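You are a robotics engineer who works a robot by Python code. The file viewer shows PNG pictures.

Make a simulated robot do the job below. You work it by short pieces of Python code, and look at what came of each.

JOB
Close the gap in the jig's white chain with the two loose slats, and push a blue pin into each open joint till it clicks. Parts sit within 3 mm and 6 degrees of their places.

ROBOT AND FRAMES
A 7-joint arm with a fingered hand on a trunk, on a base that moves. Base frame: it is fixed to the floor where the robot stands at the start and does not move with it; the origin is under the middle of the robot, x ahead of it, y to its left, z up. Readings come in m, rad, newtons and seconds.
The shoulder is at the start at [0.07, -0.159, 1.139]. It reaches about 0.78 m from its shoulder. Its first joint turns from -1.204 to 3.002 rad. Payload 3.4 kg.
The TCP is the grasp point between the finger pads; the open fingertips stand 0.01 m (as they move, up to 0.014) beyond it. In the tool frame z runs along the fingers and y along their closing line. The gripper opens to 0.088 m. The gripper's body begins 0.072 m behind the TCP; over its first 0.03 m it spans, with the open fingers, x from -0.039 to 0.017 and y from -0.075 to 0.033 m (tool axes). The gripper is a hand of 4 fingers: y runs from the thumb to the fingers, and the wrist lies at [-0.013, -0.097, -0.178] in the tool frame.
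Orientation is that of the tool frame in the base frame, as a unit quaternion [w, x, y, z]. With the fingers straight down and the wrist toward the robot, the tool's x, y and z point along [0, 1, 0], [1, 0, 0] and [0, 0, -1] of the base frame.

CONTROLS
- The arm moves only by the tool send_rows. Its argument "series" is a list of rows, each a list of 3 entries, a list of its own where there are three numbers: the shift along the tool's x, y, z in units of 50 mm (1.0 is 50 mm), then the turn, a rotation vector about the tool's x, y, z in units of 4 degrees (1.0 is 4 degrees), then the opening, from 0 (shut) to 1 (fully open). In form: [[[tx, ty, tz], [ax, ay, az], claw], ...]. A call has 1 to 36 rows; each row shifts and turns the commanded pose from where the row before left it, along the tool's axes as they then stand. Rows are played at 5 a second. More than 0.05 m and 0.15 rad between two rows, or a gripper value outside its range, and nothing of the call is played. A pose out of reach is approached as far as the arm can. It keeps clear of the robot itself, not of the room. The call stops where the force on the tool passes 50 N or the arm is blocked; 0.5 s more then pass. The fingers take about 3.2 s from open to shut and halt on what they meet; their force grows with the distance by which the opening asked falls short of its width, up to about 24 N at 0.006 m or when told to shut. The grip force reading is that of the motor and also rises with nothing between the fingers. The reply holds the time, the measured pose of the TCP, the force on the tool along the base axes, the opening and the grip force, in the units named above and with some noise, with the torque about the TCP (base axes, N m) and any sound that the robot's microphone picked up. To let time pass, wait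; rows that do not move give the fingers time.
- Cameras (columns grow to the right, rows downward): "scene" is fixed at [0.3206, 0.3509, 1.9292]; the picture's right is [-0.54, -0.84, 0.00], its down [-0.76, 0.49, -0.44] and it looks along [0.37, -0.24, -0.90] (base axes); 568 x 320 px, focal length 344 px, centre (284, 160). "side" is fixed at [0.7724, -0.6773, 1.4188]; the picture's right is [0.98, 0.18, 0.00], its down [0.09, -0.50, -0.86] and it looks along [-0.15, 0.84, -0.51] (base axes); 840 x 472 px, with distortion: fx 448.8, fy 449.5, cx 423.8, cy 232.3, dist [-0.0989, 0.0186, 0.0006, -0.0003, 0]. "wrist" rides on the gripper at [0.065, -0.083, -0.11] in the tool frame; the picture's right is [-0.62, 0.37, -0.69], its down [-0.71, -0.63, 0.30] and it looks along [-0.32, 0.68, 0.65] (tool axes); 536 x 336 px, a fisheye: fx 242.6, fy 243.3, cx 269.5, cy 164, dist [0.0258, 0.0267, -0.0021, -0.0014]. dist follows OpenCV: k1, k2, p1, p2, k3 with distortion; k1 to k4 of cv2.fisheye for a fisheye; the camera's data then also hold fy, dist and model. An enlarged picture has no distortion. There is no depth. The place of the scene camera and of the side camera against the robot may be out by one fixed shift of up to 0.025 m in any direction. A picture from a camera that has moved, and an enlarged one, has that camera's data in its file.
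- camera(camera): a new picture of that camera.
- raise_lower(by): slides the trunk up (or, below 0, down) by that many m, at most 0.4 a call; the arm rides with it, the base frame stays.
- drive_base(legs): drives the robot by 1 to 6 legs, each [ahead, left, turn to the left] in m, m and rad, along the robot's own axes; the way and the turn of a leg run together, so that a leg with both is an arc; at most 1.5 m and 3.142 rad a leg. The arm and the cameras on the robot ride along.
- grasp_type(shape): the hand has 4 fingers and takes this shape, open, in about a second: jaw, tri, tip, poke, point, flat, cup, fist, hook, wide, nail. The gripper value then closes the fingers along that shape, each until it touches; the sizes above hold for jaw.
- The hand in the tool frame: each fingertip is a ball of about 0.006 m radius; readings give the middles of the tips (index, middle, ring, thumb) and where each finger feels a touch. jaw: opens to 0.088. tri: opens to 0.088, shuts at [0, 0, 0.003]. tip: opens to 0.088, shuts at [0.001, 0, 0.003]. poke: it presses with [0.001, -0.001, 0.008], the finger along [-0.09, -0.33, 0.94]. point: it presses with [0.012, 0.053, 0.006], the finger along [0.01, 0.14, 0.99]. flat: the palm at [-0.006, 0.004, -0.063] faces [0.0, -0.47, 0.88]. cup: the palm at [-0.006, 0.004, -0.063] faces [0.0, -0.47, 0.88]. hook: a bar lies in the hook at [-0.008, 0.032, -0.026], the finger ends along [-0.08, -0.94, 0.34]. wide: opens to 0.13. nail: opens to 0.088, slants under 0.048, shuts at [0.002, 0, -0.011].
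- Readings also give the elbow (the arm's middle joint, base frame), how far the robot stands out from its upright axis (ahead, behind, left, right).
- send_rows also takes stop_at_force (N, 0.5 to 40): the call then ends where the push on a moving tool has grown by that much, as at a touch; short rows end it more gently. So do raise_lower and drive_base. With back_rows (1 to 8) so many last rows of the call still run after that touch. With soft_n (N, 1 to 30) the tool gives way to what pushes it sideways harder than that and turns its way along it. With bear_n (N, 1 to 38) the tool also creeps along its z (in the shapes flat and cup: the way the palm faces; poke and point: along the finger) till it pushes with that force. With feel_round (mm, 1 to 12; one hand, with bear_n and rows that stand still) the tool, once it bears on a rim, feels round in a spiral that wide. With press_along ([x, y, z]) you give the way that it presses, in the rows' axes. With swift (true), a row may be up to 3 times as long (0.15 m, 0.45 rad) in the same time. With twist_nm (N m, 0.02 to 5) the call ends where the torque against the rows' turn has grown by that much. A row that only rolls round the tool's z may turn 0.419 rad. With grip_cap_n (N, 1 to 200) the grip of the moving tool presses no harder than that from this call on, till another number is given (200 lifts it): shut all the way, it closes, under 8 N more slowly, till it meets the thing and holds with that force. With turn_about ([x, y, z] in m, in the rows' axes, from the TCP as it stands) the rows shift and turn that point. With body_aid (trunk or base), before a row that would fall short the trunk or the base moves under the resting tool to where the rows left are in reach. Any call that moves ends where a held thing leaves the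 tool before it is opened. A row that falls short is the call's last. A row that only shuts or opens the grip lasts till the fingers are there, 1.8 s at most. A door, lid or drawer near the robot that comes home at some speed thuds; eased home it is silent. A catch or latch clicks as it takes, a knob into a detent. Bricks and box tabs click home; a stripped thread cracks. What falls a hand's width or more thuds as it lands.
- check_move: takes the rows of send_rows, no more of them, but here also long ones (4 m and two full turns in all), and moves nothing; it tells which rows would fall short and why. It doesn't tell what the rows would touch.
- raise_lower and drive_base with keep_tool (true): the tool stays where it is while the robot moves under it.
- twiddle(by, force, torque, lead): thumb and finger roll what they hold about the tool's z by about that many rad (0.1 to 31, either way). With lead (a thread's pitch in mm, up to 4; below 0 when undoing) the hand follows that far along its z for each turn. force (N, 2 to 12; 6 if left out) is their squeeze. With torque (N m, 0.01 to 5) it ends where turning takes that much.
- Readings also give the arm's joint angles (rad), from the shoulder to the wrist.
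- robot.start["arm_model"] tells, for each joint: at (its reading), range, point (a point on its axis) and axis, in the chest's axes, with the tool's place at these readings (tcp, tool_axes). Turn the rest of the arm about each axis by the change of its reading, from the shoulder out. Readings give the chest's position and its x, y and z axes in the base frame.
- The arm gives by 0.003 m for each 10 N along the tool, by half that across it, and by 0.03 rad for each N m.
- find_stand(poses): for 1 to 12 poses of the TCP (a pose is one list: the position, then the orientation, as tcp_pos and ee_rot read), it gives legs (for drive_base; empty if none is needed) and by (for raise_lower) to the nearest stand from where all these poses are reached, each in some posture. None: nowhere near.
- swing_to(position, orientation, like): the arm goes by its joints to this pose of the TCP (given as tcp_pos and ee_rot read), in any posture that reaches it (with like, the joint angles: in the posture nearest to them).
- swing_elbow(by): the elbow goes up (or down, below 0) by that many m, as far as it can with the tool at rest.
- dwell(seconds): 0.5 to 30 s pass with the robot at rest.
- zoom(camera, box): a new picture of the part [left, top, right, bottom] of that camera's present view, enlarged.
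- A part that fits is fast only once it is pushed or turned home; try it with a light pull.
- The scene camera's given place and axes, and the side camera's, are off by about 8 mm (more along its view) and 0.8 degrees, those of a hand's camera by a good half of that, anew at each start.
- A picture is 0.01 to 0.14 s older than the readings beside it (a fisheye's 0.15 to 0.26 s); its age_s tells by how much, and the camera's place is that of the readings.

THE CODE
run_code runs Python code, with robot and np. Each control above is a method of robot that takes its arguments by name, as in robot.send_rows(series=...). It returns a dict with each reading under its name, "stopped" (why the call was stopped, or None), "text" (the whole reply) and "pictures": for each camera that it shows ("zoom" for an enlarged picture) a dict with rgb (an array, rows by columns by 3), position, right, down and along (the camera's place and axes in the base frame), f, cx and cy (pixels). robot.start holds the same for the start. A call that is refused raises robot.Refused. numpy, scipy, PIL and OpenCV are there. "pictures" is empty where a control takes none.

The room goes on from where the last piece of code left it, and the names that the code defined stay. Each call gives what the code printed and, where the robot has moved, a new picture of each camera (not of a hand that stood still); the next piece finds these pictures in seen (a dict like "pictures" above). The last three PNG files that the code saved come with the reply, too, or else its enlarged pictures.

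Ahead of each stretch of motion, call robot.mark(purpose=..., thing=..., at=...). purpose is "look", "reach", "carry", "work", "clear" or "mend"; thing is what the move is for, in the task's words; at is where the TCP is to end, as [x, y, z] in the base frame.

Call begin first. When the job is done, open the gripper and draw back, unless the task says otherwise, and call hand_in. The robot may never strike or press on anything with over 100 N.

Request:
begin()

```text
The code runs in /workdir/runs/start0.
time_s: 0.0
tcp_pos: [0.2163, 0.2557, 1.2211]
ee_rot: [0.0, 0.707, 0.707, 0.001]
contact_force: [-0.5, 0.1, -0.4]
ft_torque: [0.02, 0.04, 0.01]
width: 0.0874
grasp_force: 0.1
shape: jaw
fingertips: [[0.0045, 0.049, 0.0023], [-0.0091, 0.0504, 0.0031], [-0.0233, 0.0508, -0.0006], [0.0003, -0.05, 0.0017]]
joint angles: [2.733, -0.312, 1.763, 1.36, 2.047, 1.684, -1.393]
elbow: [0.1653, -0.0475, 1.3774]
trunk travel left (down, up): [-0.761, 0.079]
robot x, y, heading: [-0.0003, 0.0007, -0.002]
stands out: [0.28, 0.225, 0.34, 0.225]
chest position: [-0.0001, 0.0011, 1.1387]
chest axes: [[1.0, 0.0, 0.0001], [0.0, 1.0, -0.0001], [-0.0001, 0.0001, 1.0]]
at 0 s; pictures: scene, wrist, side
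```

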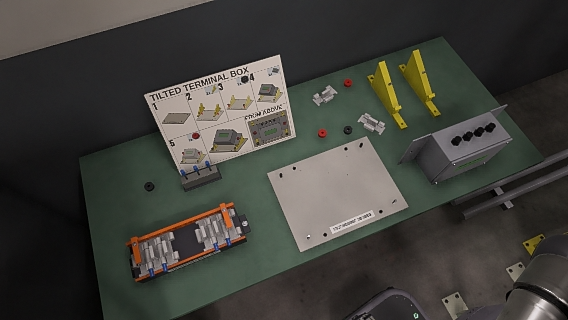

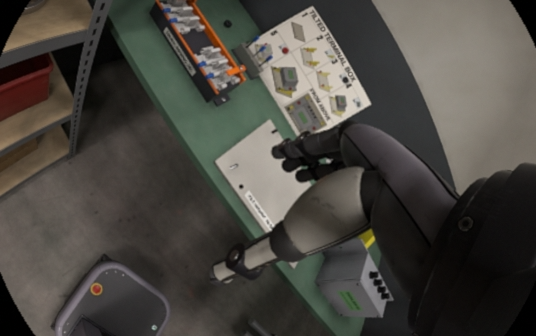

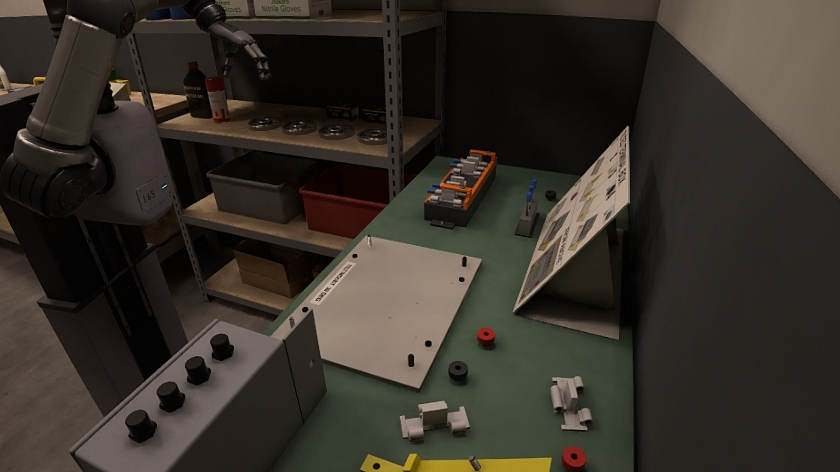

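```python
import numpy as np, cv2, json
from PIL import Image
print({k:v for k,v in robot.start.items() if k not in('pictures',)})
def Z(cam,box,name=None):
    r=robot.zoom(camera=cam,box=box); p=r['pictures']['zoom']
    print(r['text'], p['rgb'].shape, {k:v for k,v in p.items() if k!='rgb'})
    if name: Image.fromarray(p['rgb']).save(name)
    return p
z1=Z('scene',[115,180,265,300],'a.png')
z2=Z('side',[400,130,570,250],'b.png')
z3=Z('side',[380,350,620,470],'c.png')
```

```text
{'stopped': None, 'text': 'time_s: 0.0\ntcp_pos: [0.2163, 0.2557, 1.2211]\nee_rot: [0.0, 0.707, 0.707, 0.001]\ncontact_force: [-0.5, 0.1, -0.4]\nft_torque: [0.02, 0.04, 0.01]\nwidth: 0.0874\ngrasp_force: 0.1\nshape: jaw\nfingertips: [[0.0045, 0.049, 0.0023], [-0.0091, 0.0504, 0.0031], [-0.0233, 0.0508, -0.0006], [0.0003, -0.05, 0.0017]]\njoint angles: [2.733, -0.312, 1.763, 1.36, 2.047, 1.684, -1.393]\nelbow: [0.1653, -0.0475, 1.3774]\ntrunk travel left (down, up): [-0.761, 0.079]\nrobot x, y, heading: [-0.0003, 0.0007, -0.002]\nstands out: [0.28, 0.225, 0.34, 0.225]\nchest position: [-0.0001, 0.0011, 1.1387]\nchest axes: [[1.0, 0.0, 0.0001], [0.0, 1.0, -0.0001], [-0.0001, 0.0001, 1.0]]', 'time_s': 0.0, 'tcp_pos': [0.2163, 0.2557, 1.2211], 'ee_rot': [0.0, 0.707, 0.707, 0.001], 'contact_force': [-0.5, 0.1, -0.4], 'ft_torque': [0.02, 0.04, 0.01], 'width': 0.0874, 'grasp_force': 0.1, 'shape': 'jaw', 'fingertips': [[0.0045, 0.049, 0.0023], [-0.0091, 0.0504, 0.0031], [-0.0233, 0.0508, -0.0006], [0.0003, -0.05, 0.0017]], 'joint angles': [2.733, -0.312, 1.763, 1.36, 2.047, 1.684, -1.393], 'elbow': [0.1653, -0.0475, 1.3774], 'trunk travel left (down, up)': [-0.761, 0.079], 'robot x, y, heading': [-0.0003, 0.0007, -0.002], 'stands out': [0.28, 0.225, 0.34, 0.225], 'chest position': [-0.0001, 0.0011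, 1.1387], 'chest axes': [[1.0, 0.0, 0.0001], [0.0, 1.0, -0.0001], [-0.0001, 0.0001, 1.0]], 'arm_model': {'at': [2.73266, -0.31154, 1.76191, 1.36048, 2.04692, 1.68459, -1.3926], 'range': [[-1.15192, 2.96706], [-0.40143, 2.56563], [-2.56563, 2.56563], [0.03491, 2.51327], [-2.86234, 2.86234], [-2.00713, 2.00713], [-3.00197, 3.00197]], 'point': [[0.0701, -0.0922, 0.0003], [0.0701, -0.1589, 0.0003], [0.1019, -0.1332, 0.0735], [0.1676, -0.0464, 0.2388], [0.1604, 0.048, 0.2631], [0.119, 0.2424, 0.2604], [0.1521, 0.2424, 0.2165]], 'axis': [[0.0, -1.0, -0.0001], [0.9175, 0.0, -0.3978], [0.3786, 0.3065, 0.8733], [-0.8776, -0.1809, 0.444], [-0.2085, 0.9779, -0.0137], [-0.7859, -0.1759, -0.5928], [0.602, 0.0011, -0.7985]], 'slides': [False, False, False, False, False, False, False], 'tcp': [0.2159, 0.2552, 0.0826], 'tool_axes': [[0.0005, 1.0, 0.0017], [1.0, -0.0005, 0.0003], [0.0003, 0.0017, -1.0]]}}
2.67 times; it has an f, cx and cy of its own (320, 568, 3) {'position': array([0.3206, 0.3509, 1.9292]), 'right': array([-0.5407, -0.8412,  0.    ]), 'down': array([-0.7573,  0.4868, -0.4354]), 'along': array([ 0.3662, -0.2354, -0.9003]), 'f': 917.6, 'cx': 534.7, 'cy': -53.3, 'age_s': 0.097}
3.90 times; it has an f, cx and cy of its own (475, 840, 3) {'position': array([ 0.7724, -0.6773,  1.4188]), 'right': array([0.9837, 0.18  , 0.    ]), 'down': array([ 0.0922, -0.5036, -0.859 ]), 'along': array([-0.1546,  0.845 , -0.512 ]), 'f': 1750.6, 'cx': 176.8, 'cy': 404.9, 'age_s': 0.101}
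3.35 times; it has an f, cx and cy of its own (475, 840, 3) {'position': array([ 0.7724, -0.6773,  1.4188]), 'right': array([0.9837, 0.18  , 0.    ]), 'down': array([ 0.0922, -0.5036, -0.859 ]), 'along': array([-0.1546,  0.845 , -0.512 ]), 'f': 1503.7, 'cx': 150.8, 'cy': -377.5, 'age_s': 0.101}
at 0 s; pictures: a.png, b.png, c.png
```

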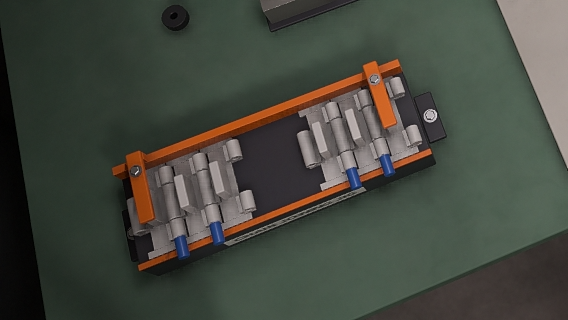

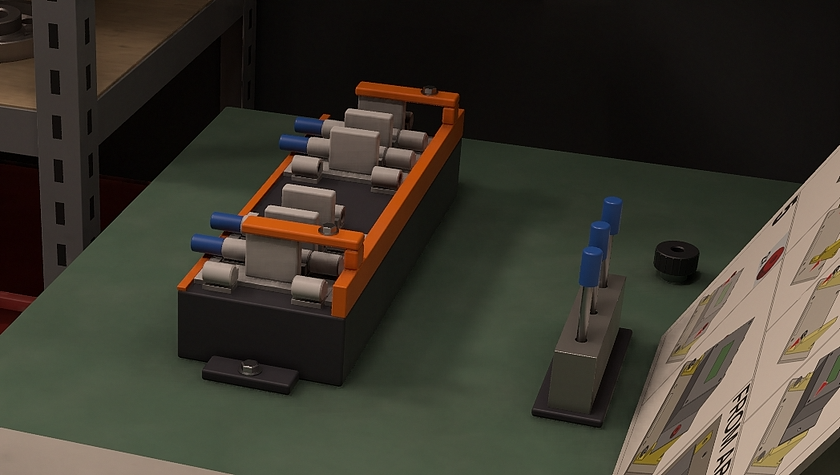

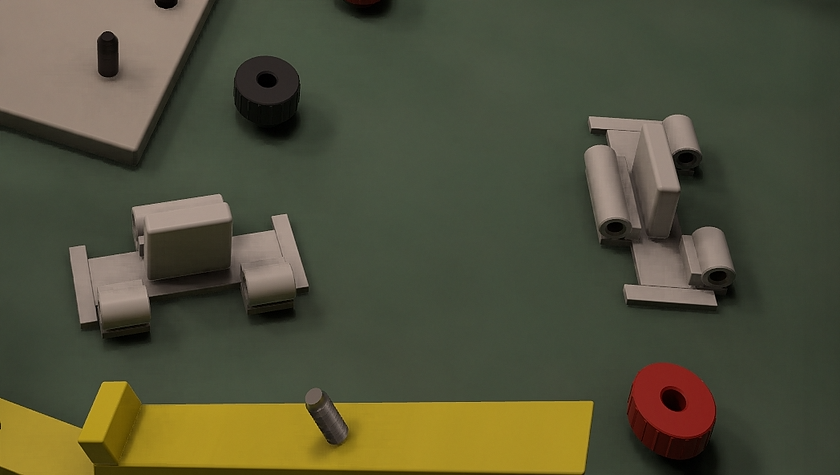

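```python
def ZS(cam,box,name,sc=2):
    r=robot.zoom(camera=cam,box=box); p=r['pictures']['zoom']
    print(name,r['text'], p['rgb'].shape, p['f'],p['cx'],p['cy'])
    im=cv2.resize(p['rgb'],None,fx=sc,fy=sc,interpolation=cv2.INTER_CUBIC)
    Image.fromarray(im).save(name)
    return p
s_j=ZS('scene',[140,212,235,266],'a.png')
s_s=ZS('scene',[305,82,400,136],'b.png')
s_p=ZS('scene',[155,150,250,204],'c.png')
```

```text
a.png 5.93 times; it has an f, cx and cy of its own (320, 568, 3) 2039.1 855.9 -308.1
b.png 5.93 times; it has an f, cx and cy of its own (320, 568, 3) 2039.1 -121.9 462.2
c.png 5.93 times; it has an f, cx and cy of its own (320, 568, 3) 2039.1 767.0 59.3
at 0 s; pictures: a.png, b.png, c.png
```

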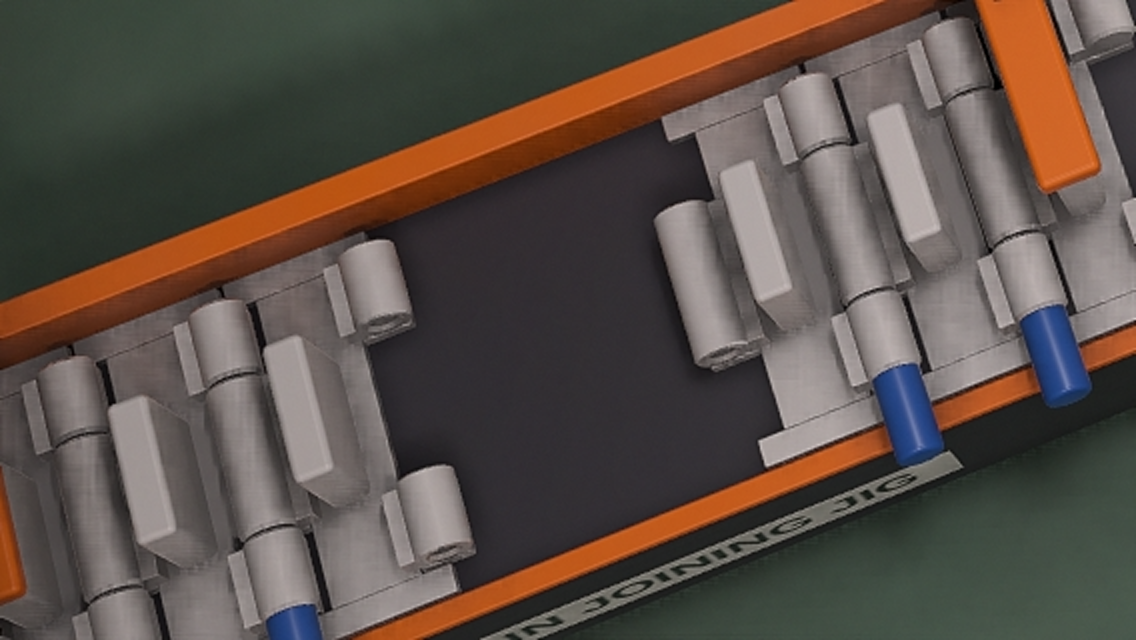

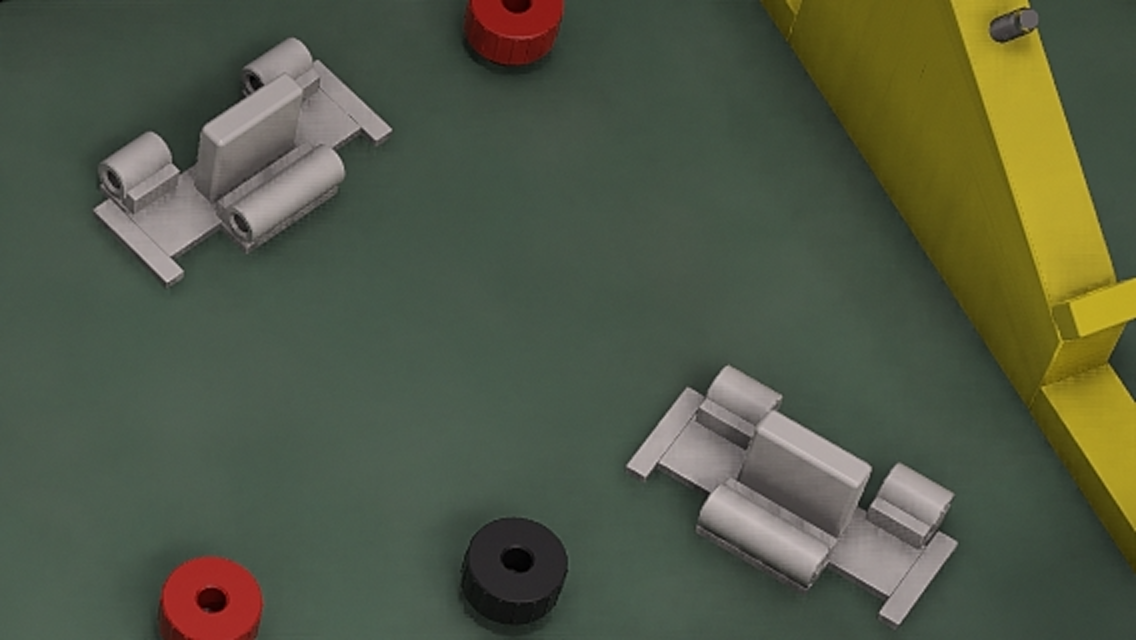

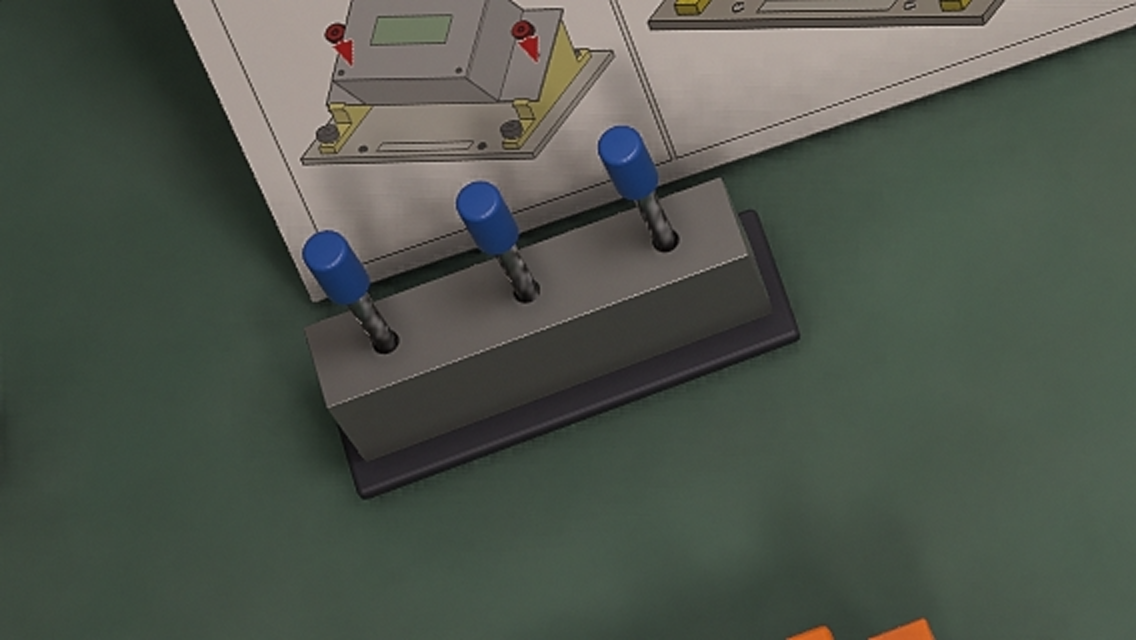

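```python
d_j=ZS('side',[405,145,545,225],'a.png',1.5)
d_s1=ZS('side',[370,380,510,460],'b.png',1.5)
d_s2=ZS('side',[500,362,640,442],'c.png',1.5)
```

```text
a.png 5.87 times; it has an f, cx and cy of its own (475, 840, 3) 2633.7 115.5 517.4
b.png 5.59 times; it has an f, cx and cy of its own (475, 840, 3) 2507.6 326.2 -832.4
c.png 5.39 times; it has an f, cx and cy of its own (475, 840, 3) 2419.9 -397.7 -705.8
at 0 s; pictures: a.png, b.png, c.png
```

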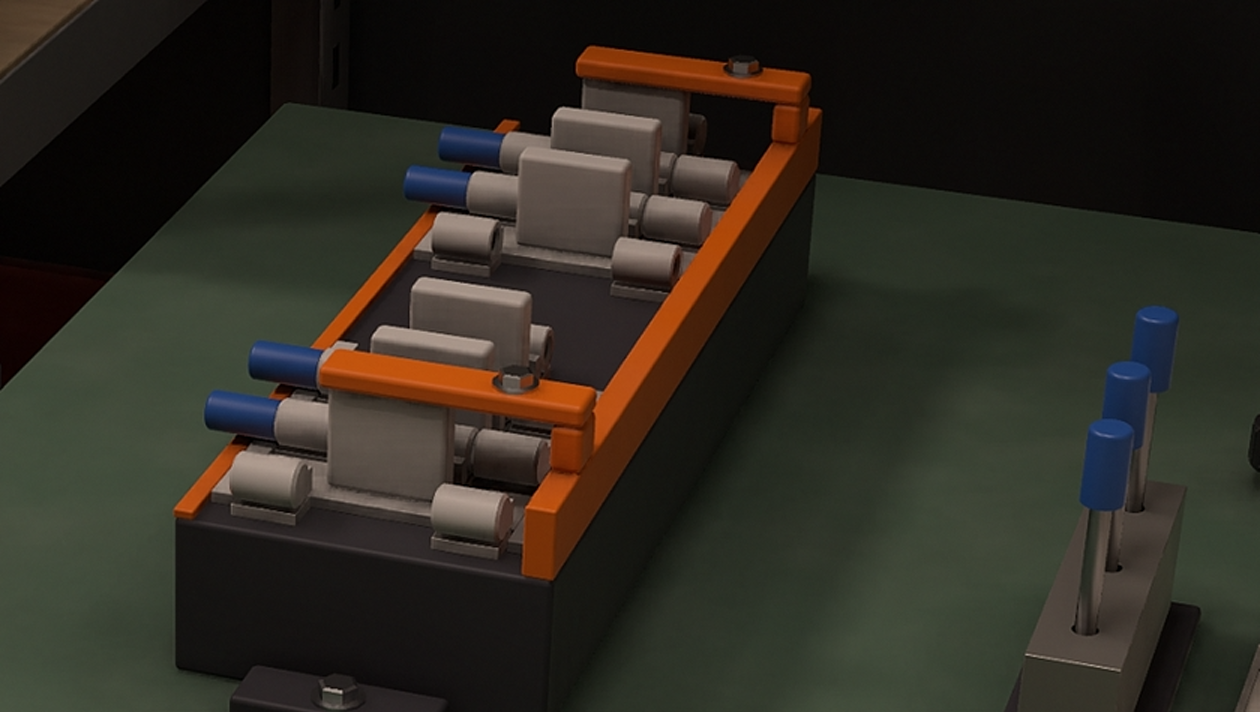

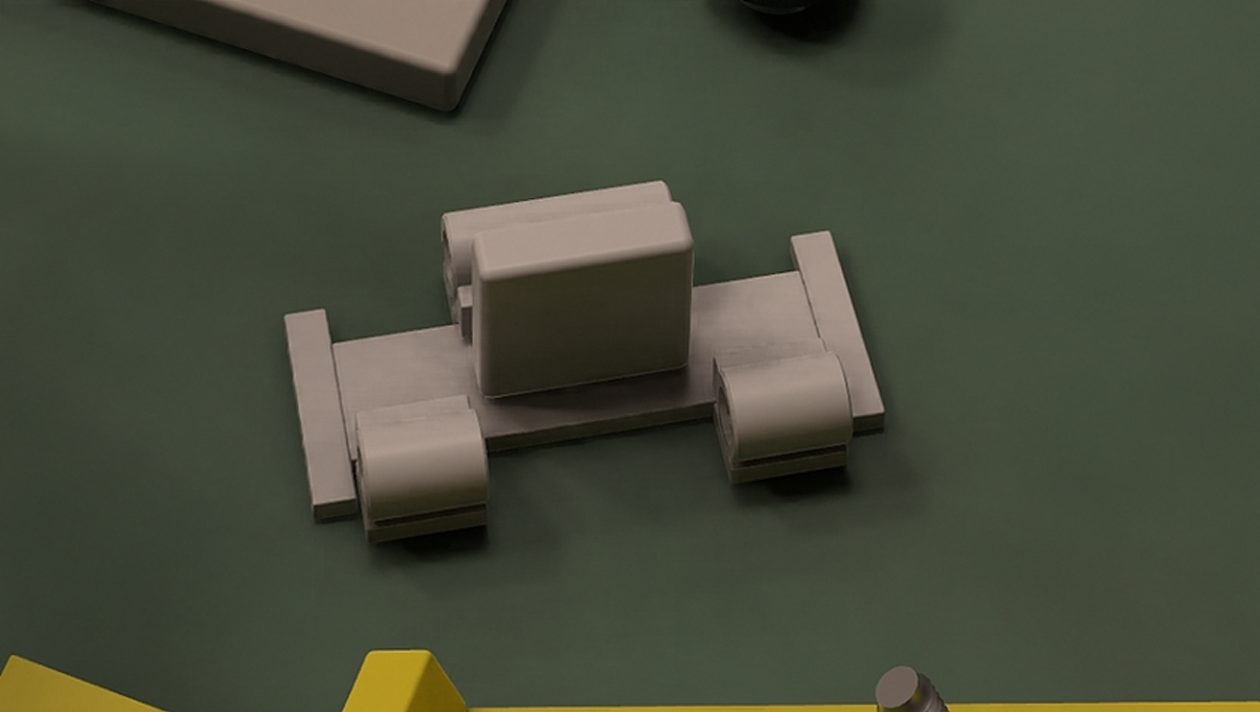

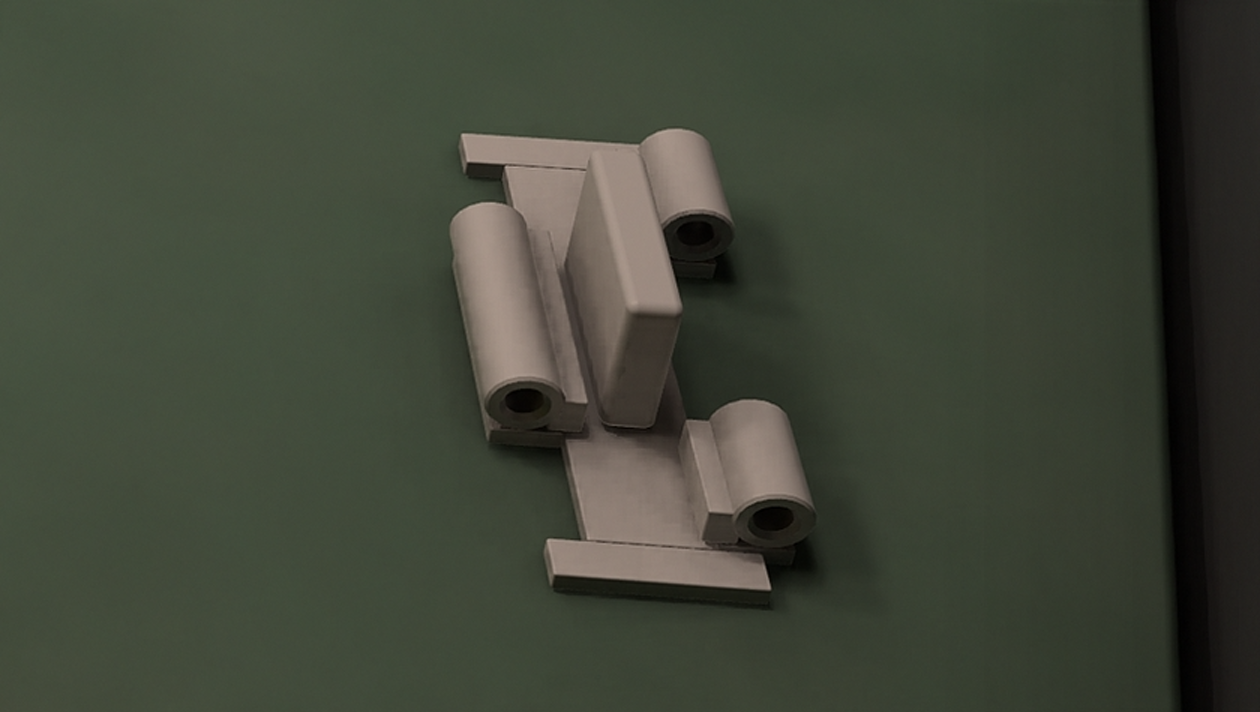

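```python
from scipy.spatial.transform import Rotation as Rot
from scipy.optimize import least_squares
np.set_printoptions(precision=4,suppress=True,linewidth=160)
def camR(p):
    M=np.stack([p['right'],p['down'],p['along']],1); u,s,vt=np.linalg.svd(M); return u@vt
def ray(p,uv,sc=1):
    u=(uv[0]+.5)/sc-.5; v=(uv[1]+.5)/sc-.5
    d=camR(p)@np.array([(u-p['cx'])/p['f'],(v-p['cy'])/p['f'],1]); return np.array(p['position']),d/np.linalg.norm(d)
def tri(*rays):
    A=np.zeros((3,3));b=np.zeros(3)
    for o,d in rays:
        M=np.eye(3)-np.outer(d,d);A+=M;b+=M@o
    X=np.linalg.solve(A,b)
    return X,[round(float(np.linalg.norm(np.cross(X-o,d)))*1000,1) for o,d in rays]
def onz(r,z): o,d=r; return o+d*(z-o[2])/d[2]
pairs={
'pinL':((s_p,(325,250)),(d_j,(1157,315))),
'pinM':((s_p,(478,201)),(d_j,(1128,370))),
'pinR':((s_p,(620,146)),(d_j,(1110,429))),
'holeR':((s_p,(665,240)),(d_j,(1086,629))),
'holeL':((s_p,(385,341)),(d_j,(1135,508))),
'blkRN':((s_p,(748,254)),(d_j,(1026,655))),
'blkRF':((s_p,(722,178)),(d_j,(1121,668))),
'blkLF':((s_p,(305,329)),(d_j,(1187,486))),
'A_c1':((s_s,(879,613)),(d_s1,(285,316))),
'A_c2':((s_s,(958,542)),(d_s1,(313,505))),
'A_c3':((s_s,(688,388)),(d_s1,(885,413))),
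'A_c4':((s_s,(626,465)),(d_s1,(830,231))),
'A_fin':((s_s,(815,448)),(d_s1,(583,238))),
'B_c1':((s_s,(168,284)),(d_s2,(461,134))),
'B_c2':((s_s,(392,129)),(d_s2,(553,574))),
'B_c3':((s_s,(318,59)),(d_s2,(770,591))),
'B_fin':((s_s,(252,109)),(d_s2,(634,229))),
'finL':((s_j,(298,408)),(d_j,(575,157))),
'finR':((s_j,(755,231)),(d_j,(472,289))),
}
for k,(a,b) in pairs.items():
    print(k,*tri(ray(*a,2),ray(*b,1.5)))
```

```text
pinL [0.8585 0.383  0.9569] [3.3, 3.3]
pinM [0.8494 0.3431 0.9573] [3.3, 3.3]
pinR [0.8437 0.3045 0.9572] [3.4, 3.4]
holeR [0.844  0.3044 0.8964] [3.8, 3.8]
holeL [0.8592 0.3831 0.8955] [4.0, 4.0]
blkRN [0.8279 0.287  0.8962] [3.8, 3.8]
blkRF [0.8525 0.2823 0.897 ] [4.3, 4.3]
blkLF [0.8744 0.4    0.8956] [4.1, 4.1]
A_c1 [ 0.662  -0.2727  0.8564] [0.7, 0.7]
A_c2 [ 0.6715 -0.3081  0.8565] [4.0, 4.0]
A_c3 [ 0.7614 -0.2742  0.8558] [4.7, 4.7]
A_c4 [ 0.749  -0.2403  0.8562] [4.3, 4.3]
A_fin [ 0.7101 -0.2739  0.8883] [4.2, 4.2]
B_c1 [ 0.8823 -0.161   0.8556] [5.3, 5.3]
B_c2 [ 0.8918 -0.2565  0.856 ] [4.9, 4.9]
B_c3 [ 0.9278 -0.2532  0.8559] [5.2, 5.2]
B_fin [ 0.9052 -0.2065  0.8873] [4.8, 4.8]
finL [0.6815 0.5274 0.9351] [2.8, 2.8]
finR [0.6607 0.415  0.9358] [3.2, 3.2]
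at 0 s; pictures: none, as the robot has not moved
```

```python
d_h=ZS('side',[160,0,320,90],'a.png',1.5)
w_h=ZS('wrist',[190,110,400,300],'b.png',2)
w_j=ZS('wrist',[140,0,300,110],'c.png',2)
print({k:v for k,v in w_j.items() if k!='rgb'})
print({k:v for k,v in robot.start['pictures']['wrist'].items() if k!='rgb'})
S0=robot.start['pictures']['scene']
for n,uv in dict(backL=(79,157),backR=(442,37),frontR=(543,158),front1=(165,319),front2=(400,221),left=(103,319),cardL=(181,175),cardR=(296,136),box1=(436,184),box2=(490,158),yel1=(403,128),yel2=(372,78),plate1=(301,251),plate2=(267,173),plate3=(367,137),plate4=(408,206)).items():
    print(n,onz(ray(S0,uv),0.853))
```

```text
a.png 4.63 times; it has an f, cx and cy of its own (475, 840, 3) 2076.4 1312.4 1142.2
b.png 2.14 times; it has an f, cx and cy of its own (536, 536, 3) 519.5 194.7 154.9
c.png 2.66 times; it has an f, cx and cy of its own (536, 536, 3) 644.2 441.3 619.6
{'position': array([0.133 , 0.3209, 1.3294]), 'right': array([ 0.3684, -0.6214,  0.6915]), 'down': array([-0.6295, -0.7141, -0.3064]), 'along': array([ 0.6842, -0.3224, -0.6542]), 'f': 644.2, 'cx': 441.3, 'cy': 619.6, 'age_s': 0.228}
{'position': array([0.133 , 0.3209, 1.3294]), 'right': array([ 0.3684, -0.6214,  0.6915]), 'down': array([-0.6295, -0.7141, -0.3064]), 'along': array([ 0.6842, -0.3224, -0.6542]), 'f': 242.6, 'cx': 269.5, 'cy': 164.0, 'fy': 243.3, 'dist': array([ 0.0258,  0.0267, -0.0021, -0.0014]), 'model': 'fisheye', 'age_s': 0.228}
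backL [1.1549 0.6648 0.853 ]
backR [ 0.8823 -0.799   0.853 ]
frontR [ 0.277  -0.6937  0.853 ]
front1 [0.5192 0.6249 0.853 ]
front2 [ 0.3753 -0.1255  0.853 ]
left [0.6144 0.773  0.853 ]
cardL [0.9002 0.3949 0.853 ]
cardR [ 0.8157 -0.0186  0.853 ]
box1 [ 0.4068 -0.3118  0.853 ]
box2 [ 0.3768 -0.5384  0.853 ]
yel1 [ 0.6331 -0.3646  0.853 ]
yel2 [ 0.8724 -0.4146  0.853 ]
plate1 [0.4682 0.1938 0.853 ]
plate2 [0.7483 0.1449 0.853 ]
plate3 [ 0.6744 -0.2308  0.853 ]
plate4 [ 0.3993 -0.1807  0.853 ]
at 0 s; pictures: a.png, b.png, c.png
```

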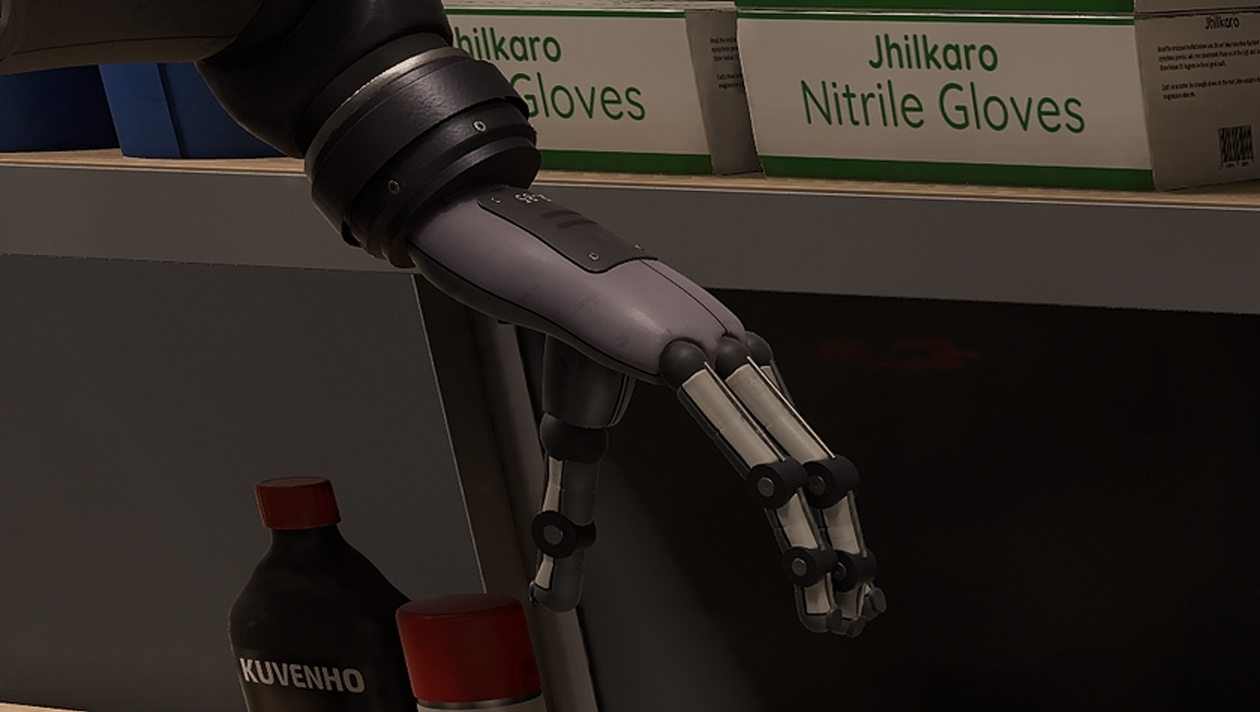

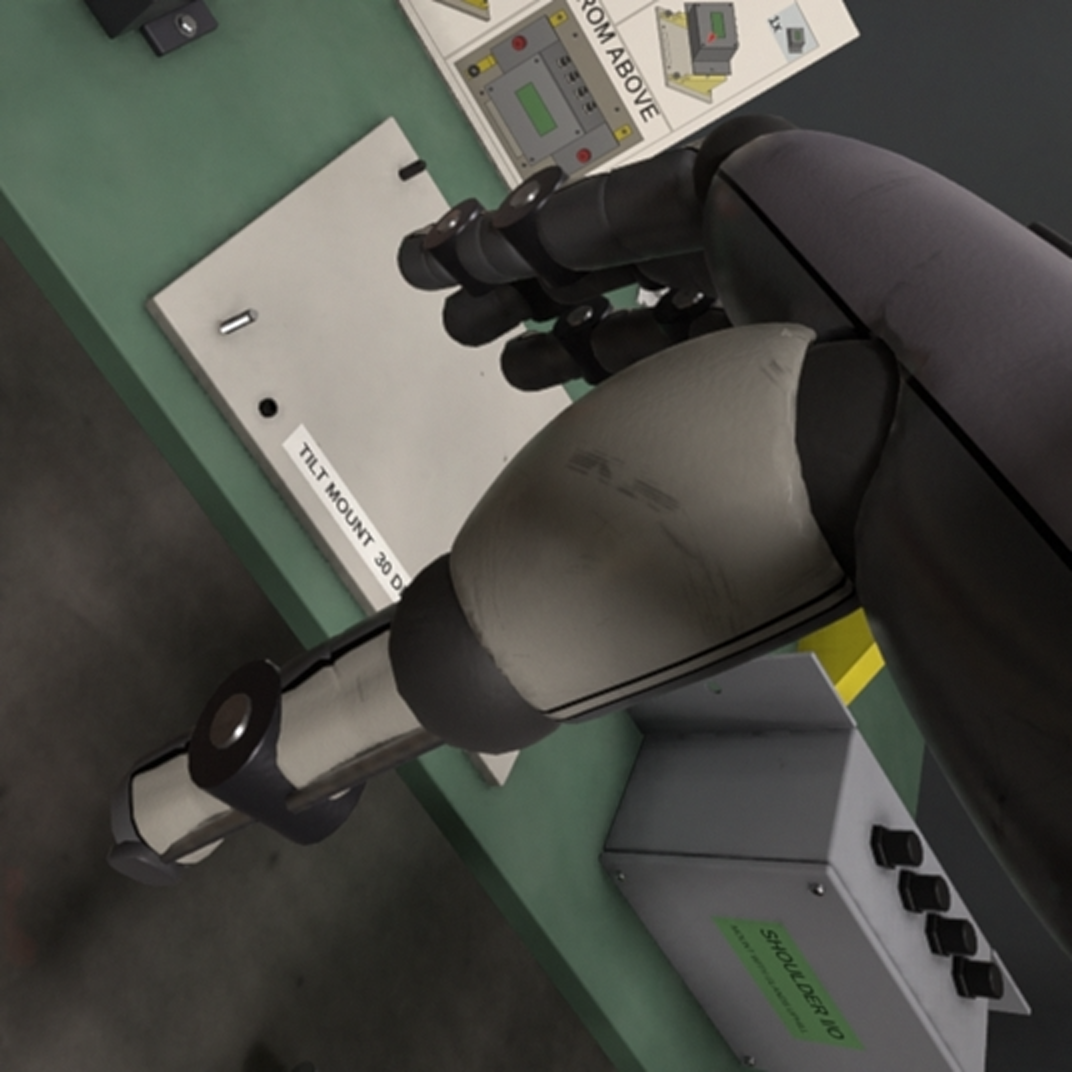

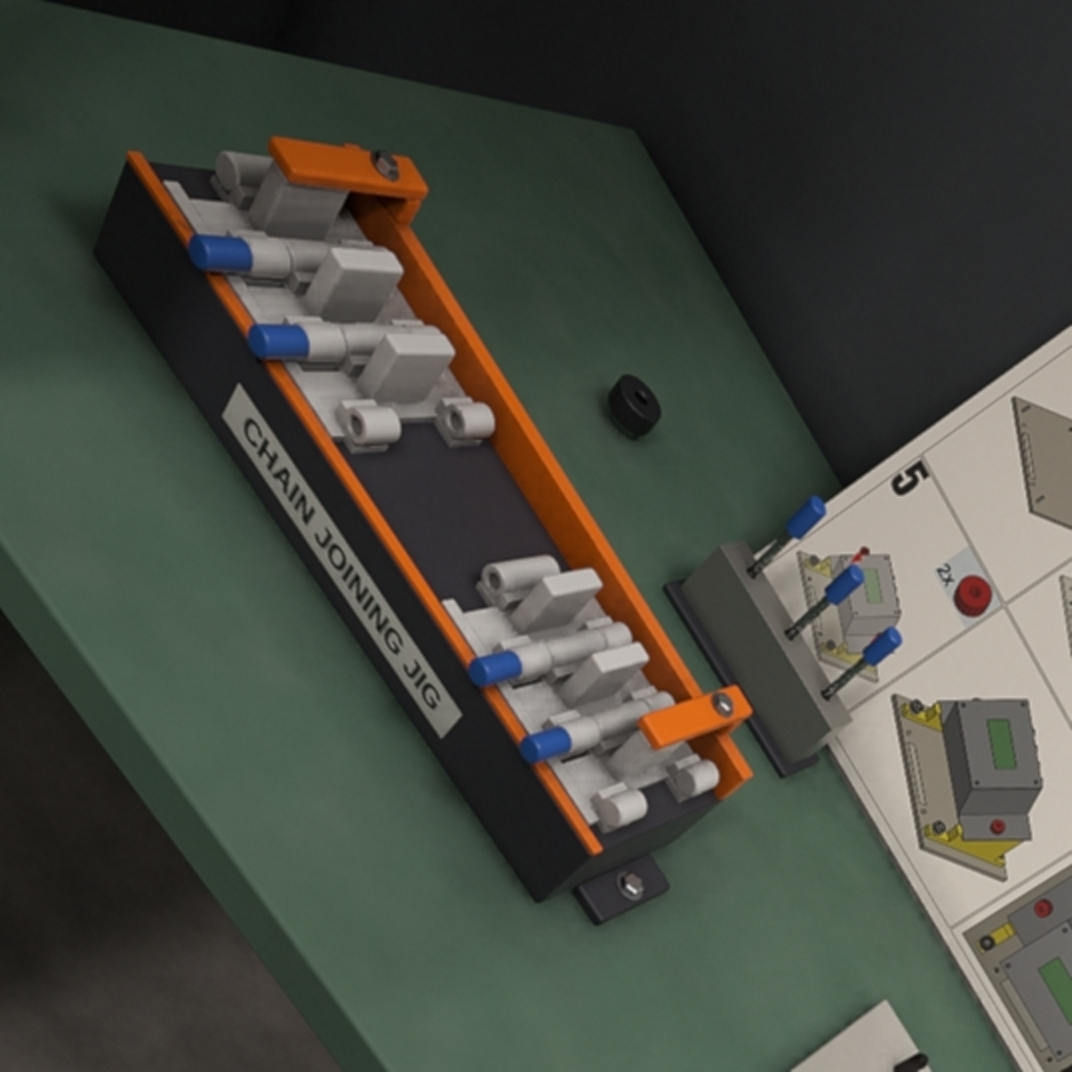

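```python
lib=r'''
import numpy as np, cv2
from PIL import Image
from scipy.spatial.transform import Rotation as Rot
from scipy.optimize import least_squares
from scipy.ndimage import map_coordinates, gaussian_filter
def Rz(a): return Rot.from_euler('z',a,degrees=True).as_matrix()
def Rx(a): return Rot.from_euler('x',a,degrees=True).as_matrix()
def Ry(a): return Rot.from_euler('y',a,degrees=True).as_matrix()
def RV(v): return Rot.from_rotvec(v).as_matrix()
def q2R(q): return Rot.from_quat([q[1],q[2],q[3],q[0]]).as_matrix()
def R2q(R):
    q=Rot.from_matrix(R).as_quat(); return [float(q[3]),float(q[0]),float(q[1]),float(q[2])]
def unit(v): v=np.array(v,float); return v/np.linalg.norm(v)
def camR(p):
    M=np.stack([p['right'],p['down'],p['along']],1); u,s,vt=np.linalg.svd(M); return u@vt
# cam = (o,R,f,cx,cy); pixel coordinates are continuous (pixel centre at +0.5)
def proj(cam,X):
    o,R,f,cx,cy=cam; Y=(np.atleast_2d(X)-o)@R
    return np.stack([f*Y[:,0]/Y[:,2]+cx,f*Y[:,1]/Y[:,2]+cy],1)
def cray(cam,uv,sc=1):
    o,R,f,cx,cy=cam; return o,unit(R@np.array([((uv[0]+.5)/sc-cx)/f,((uv[1]+.5)/sc-cy)/f,1]))
# primitives in local frame (mm): ('b',lo,hi,use) ('c',x0,x1,y,z,r,use) cylinder along local x, ('o',x,y,z,r,use) circle, ('s',c,r,use)
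def prim_edges(pr,oc,n=None):
    P=[];T=[]
    if pr[0]=='b':
        lo,hi=np.array(pr[1],float),np.array(pr[2],float); ns=pr[3]
        for ax in range(3):
            k=ns[ax]
            if k==0: continue
            t=(np.arange(k)+.5)/k*.8+.1; a1,a2=(ax+1)%3,(ax+2)%3
            for s1 in (lo,hi):
                for s2 in (lo,hi):
                    p=np.zeros((k,3)); p[:,ax]=lo[ax]+t*(hi[ax]-lo[ax]); p[:,a1]=s1[a1]; p[:,a2]=s2[a2]
                    P.append(p); d=np.zeros((k,3)); d[:,ax]=1; T.append(d)
    elif pr[0]=='r':  # rounded box: silhouette edges only
        lo,hi=np.array(pr[1],float),np.array(pr[2],float); ns=pr[3]; r=pr[4]
        for ax in range(3):
            k=ns[ax]
            if k==0: continue
            t=(np.arange(k)+.5)/k*.7+.15; a1,a2=(ax+1)%3,(ax+2)%3
            for s1 in (-1,1):
                for s2 in (-1,1):
                    c1=hi[a1]-r if s1>0 else lo[a1]+r; c2=hi[a2]-r if s2>0 else lo[a2]+r
                    v=unit([oc[a1]-c1,oc[a2]-c2]); nn=np.array([-v[1],v[0]])
                    if nn[0]*s1+nn[1]*s2<0: nn=-nn
                    if not (nn[0]*s1>=0 and nn[1]*s2>=0): nn=np.array([0,0.])
                    p=np.zeros((k,3)); p[:,ax]=lo[ax]+t*(hi[ax]-lo[ax]); p[:,a1]=c1+r*nn[0]; p[:,a2]=c2+r*nn[1]
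                    P.append(p); d=np.zeros((k,3)); d[:,ax]=1; T.append(d)
    elif pr[0]=='c':
        _,x0,x1,y,z,r,(k,m0,m1)=pr
        v=np.array([oc[1]-y,oc[2]-z]); D=np.linalg.norm(v); a=np.arctan2(v[1],v[0]); b=np.arccos(min(1,r/D))
        if k:
            t=(np.arange(k)+.5)/k*.84+.08
            for s in(-1,1):
                p=np.zeros((k,3)); p[:,0]=x0+t*(x1-x0); p[:,1]=y+r*np.cos(a+s*b); p[:,2]=z+r*np.sin(a+s*b); P.append(p); T.append(np.tile([1.,0,0],(k,1)))
        for x,m in((x0,m0),(x1,m1)):
            if m:
                th=np.arange(m)*2*np.pi/m
                P.append(np.stack([np.full(m,x),y+r*np.cos(th),z+r*np.sin(th)],1)); T.append(np.stack([0*th,-np.sin(th),np.cos(th)],1))
    elif pr[0]=='o':
        _,x,y,z,r,m=pr; th=np.arange(m)*2*np.pi/m
        P.append(np.stack([np.full(m,x),y+r*np.cos(th),z+r*np.sin(th)],1)); T.append(np.stack([0*th,-np.sin(th),np.cos(th)],1))
    if not P: return np.zeros((0,3)),np.zeros((0,3))
    return np.vstack(P),np.vstack(T)
def occl(pr,P,oc,e=0.12):
    D=oc-P; D=np.where(np.abs(D)<1e-9,1e-9,D)
    if pr[0] in 'br':
        if pr[0]=='r': e=e+pr[4]*0.35
        lo,hi=np.array(pr[1])+e,np.array(pr[2])-e
        t0=(lo-P)/D;t1=(hi-P)/D; tn=np.minimum(t0,t1).max(1); tf=np.maximum(t0,t1).min(1)
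        return (tf>np.maximum(tn,0))&(tn<1)
    if pr[0]=='c':
        _,x0,x1,y,z,r,_u=pr; r=r-e
        q=P[:,1:]-[y,z]; d=D[:,1:]; a=(d*d).sum(1); b=(q*d).sum(1); c=(q*q).sum(1)-r*r; dis=b*b-a*c
        s=np.sqrt(np.maximum(dis,0)); ta=(-b-s)/a; tb=(-b+s)/a
        t0=(x0+e-P[:,0])/D[:,0]; t1=(x1-e-P[:,0])/D[:,0]
        tn=np.maximum(ta,np.minimum(t0,t1)); tf=np.minimum(tb,np.maximum(t0,t1))
        return (dis>0)&(tf>np.maximum(tn,0))&(tn<1)
    return np.zeros(len(P),bool)
# body = (pos m, R, prims)
def edges(bodies,cam):
    P=[];T=[];I=[]
    for i,(pos,R,prs) in enumerate(bodies):
        oc=(cam[0]-pos)@R*1000
        for pr in prs:
            p,t=prim_edges(pr,oc); P.append(p@R.T/1000+pos); T.append(t@R.T); I.append(np.full(len(p),i))
    return np.vstack(P),np.vstack(T),np.concatenate(I)
def visible(bodies,cam,P,shape,mask=None):
    uv=proj(cam,P); v=(uv[:,0]>4)&(uv[:,1]>4)&(uv[:,0]<shape[1]-4)&(uv[:,1]<shape[0]-4)&((P-cam[0])@cam[1][:,2]>0.01)
    if mask is not None:
        i=np.where(v)[0]; v[i]=~mask[uv[i,1].astype(int),uv[i,0].astype(int)]
    for pos,R,prs in bodies:
        oc=(cam[0]-pos)@R*1000
        for pr in prs:
            i=np.where(v)[0]
            if len(i): v[i]=~occl(pr,(P[i]-pos)@R*1000,oc)
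    return v
def match(p,bodies,cam,rng,thr=3.0):
    if '_g' not in p: p['_g']=np.stack([gaussian_filter(p['rgb'][...,c].astype(float),0.7) for c in range(3)],0)
    P,T,I=edges(bodies,cam); v=visible(bodies,cam,P,p['rgb'].shape,p.get('mask')); idx=np.where(v)[0]
    if len(idx)==0: return idx,np.zeros((0,2)),np.zeros((0,2))
    uv=proj(cam,P[idx]); t=proj(cam,P[idx]+T[idx]*1e-4)-uv; t/=np.linalg.norm(t,axis=1)[:,None]+1e-12; n=np.stack([-t[:,1],t[:,0]],1)
    s=np.arange(-rng-1,rng+1.01,0.25); prof=0
    for k in(-1.5,0,1.5):
        Q=uv[:,None,:]+s[None,:,None]*n[:,None,:]+k*t[:,None,:]-.5
        prof=prof+np.stack([map_coordinates(p['_g'][c],[Q[...,1],Q[...,0]],order=1,mode='nearest') for c in range(3)],-1)/3
    g=np.sqrt(((prof[:,4:]-prof[:,:-4])**2).mean(-1)); ss=s[2:-2]
    loc=np.zeros_like(g,bool); loc[:,1:-1]=(g[:,1:-1]>=g[:,:-2])&(g[:,1:-1]>=g[:,2:])&(g[:,1:-1]>thr)
    sc=np.where(loc,np.sqrt(g)*np.exp(-.5*(ss/(rng*.8))**2),0); j=sc.argmax(1); ok=sc.max(1)>0
    return idx[ok],(uv+ss[j][:,None]*n)[ok],n[ok]
def overlay(p,bodies,cam,name=None,sc=2,pts=None):
    im=cv2.resize(p['rgb'],None,fx=sc,fy=sc,interpolation=cv2.INTER_CUBIC).copy()
    if bodies:
        P,T,I=edges(bodies,cam); v=visible(bodies,cam,P,p['rgb'].shape,p.get('mask'))
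        for u in proj(cam,P[v]): cv2.circle(im,(int(round((u[0]*sc-.5)*16)),int(round((u[1]*sc-.5)*16))),20,(0,255,0),-1,cv2.LINE_AA,4)
    if pts is not None:
        for u in proj(cam,np.array(pts)):
            if np.abs(u).max()<5000: cv2.circle(im,(int(round((u[0]*sc-.5)*16)),int(round((u[1]*sc-.5)*16))),36,(255,0,0),-1,cv2.LINE_AA,4)
    if name: Image.fromarray(im).save(name)
    return im
def fit(V,free,views,rngs=(6,4,3,2,2),extra=None,verbose=True,thr=3.0):
    # V dict of params; free: {name: prior sigma}; views: list of (pic, camfn(V), bodiesfn(V))
    V=dict(V); keys=list(free); x0=np.array([V[k] for k in keys],float); sg=np.array([free[k] for k in keys],float); x=x0.copy()
    def mk(x): W=dict(V); W.update(zip(keys,map(float,x))); return W
    for rng in rngs:
        W=mk(x); M=[match(p,bf(W),cf(W),rng,thr) for p,cf,bf in views]
        def res(x,parts=False):
            W=mk(x); r=[]
            for (p,cf,bf),(idx,q,n) in zip(views,M):
                cam=cf(W); P,_,_=edges(bf(W),cam); r.append(((proj(cam,P[idx])-q)*n).sum(1))
            if parts: return r
            ne=sum(map(len,r))
            if extra: r.append(extra(W))
            r.append((x-x0)/sg); return np.concatenate(r),ne
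        r,ne=res(x); J=np.stack([(res(x+np.eye(len(x))[i]*1e-3)[0]-r)/1e-3 for i in range(len(x))],1)
        J[np.abs(J).max(1)>2000]=0
        dx=np.zeros(len(x))
        for it in range(15):
            rr=r+J@dx; w=np.ones(len(r)); w[:ne]=1/(1+(rr[:ne]/max(.5,rng/4))**2)
            H=(J.T*w)@J; dx=-np.linalg.solve(H+1e-9*np.eye(len(x)),(J.T*w)@r)
        x=x+dx
    sd=np.sqrt(np.diag(np.linalg.inv(H+1e-9*np.eye(len(x)))))
    if verbose:
        print('n/med',[(len(a),round(float(np.median(np.abs(a))),2)) if len(a) else None for a in res(x,True)])
        print(', '.join(f'{k}={v:.2f}({s:.2f})' for k,v,s in zip(keys,x,sd)))
    return mk(x)
def slat_prims(V):
    L,Wi,Pw,Ww,t,h,r,P=V['L'],V['Wi'],V['Pw'],V['Ww'],V['t'],V['h'],V['r'],V['P']/2
    m,o0,o1=V['m'],V['o0'],V['o1']; fw=V['fw']
    pr=[('b',(-Wi,-Pw,0),(Wi,Pw,t),(14,0,0)),('b',(Wi,-Ww,0),(L,Ww,t),(3,8,0)),('b',(-L,-Ww,0),(-Wi,Ww,t),(3,8,0)),
        ('r',(-V['fa'],-V['fb'],0),(V['fa'],V['fb'],V['fh']),(8,3,7),V['fr']),
        ('c',-m,m,P,h,r,(8,20,20)),('c',o0,o1,-P,h,r,(5,20,20)),('c',-o1,-o0,-P,h,r,(5,20,20)),
        ('b',(-m,Pw,0),(m,P+fw,t),(5,0,0)),('b',(o0,-P-fw,0),(o1,-Pw,t),(4,0,0)),('b',(-o1,-P-fw,0),(-o0,-Pw,t),(4,0,0)),
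        ('b',(-m,V['wb'],0),(m,P-5,V['wh']),(5,0,0)),('b',(o0,-P+5,0),(o1,-V['wb'],V['wh']),(4,0,0)),('b',(-o1,-P+5,0),(-o0,-V['wb'],V['wh']),(4,0,0))]
    for x,y in((-m,P),(m,P),(o0,-P),(o1,-P),(-o0,-P),(-o1,-P)): pr.append(('o',x,y,h,V['rh'],12))
    return pr
'''
open('lib.py','w').write(lib); exec(lib)
# slat local frame: x along the pin, y toward the middle knuckle, z up
V=dict(L=47,Wi=40,Pw=10.5,Ww=18,t=3.5,h=10.5,r=6.7,P=38.1,m=19,o0=20,o1=39.5,fa=17,fb=4.5,fh=34.5,fr=1.5,fw=5,wb=9,wh=11,rh=3.4)
for c in 'sdw':
    for k in ['x','y','z','a','b','c']: V[c+'_'+k]=0.
def fixcam(p,c):
    R0=camR(p); o=np.array(p['position'])
    return lambda V:(o+np.array([V[c+'_x'],V[c+'_y'],V[c+'_z']])/1000, R0@RV(np.radians([V[c+'_a'],V[c+'_b'],V[c+'_c']])),p['f'],p['cx'],p['cy'])
def wcam(p,Rt):
    R0=camR(p); o=np.array(p['position'])
    return lambda V:(o+Rt@np.array([V['w_x'],V['w_y'],V['w_z']])/1000, R0@RV(np.radians([V['w_a'],V['w_b'],V['w_c']])),p['f'],p['cx'],p['cy'])
Rt0=q2R(robot.start['ee_rot']); pt0=np.array(robot.start['tcp_pos'])
w_t=ZS('wrist',[258,125,322,189],'a.png',2)
w_t2=ZS('wrist',[198,235,262,299],'b.png',2)
d_t=ZS('side',[200,30,300,90],'c.png',1.5)
r=robot.camera(camera='wrist'); print(r['text'], r.keys())
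```

```text
a.png 8.20 times; it has an f, cx and cy of its own (536, 536, 3) 1988.3 95.3 326.7
b.png 6.69 times; it has an f, cx and cy of its own (536, 536, 3) 1622.9 565.4 -486.9
c.png 7.10 times; it has an f, cx and cy of its own (475, 840, 3) 3186.1 1698.3 1501.7
taken dict_keys(['stopped', 'text', 'taken', 'pictures'])
at 0 s; pictures: a.png, b.png, c.png
```

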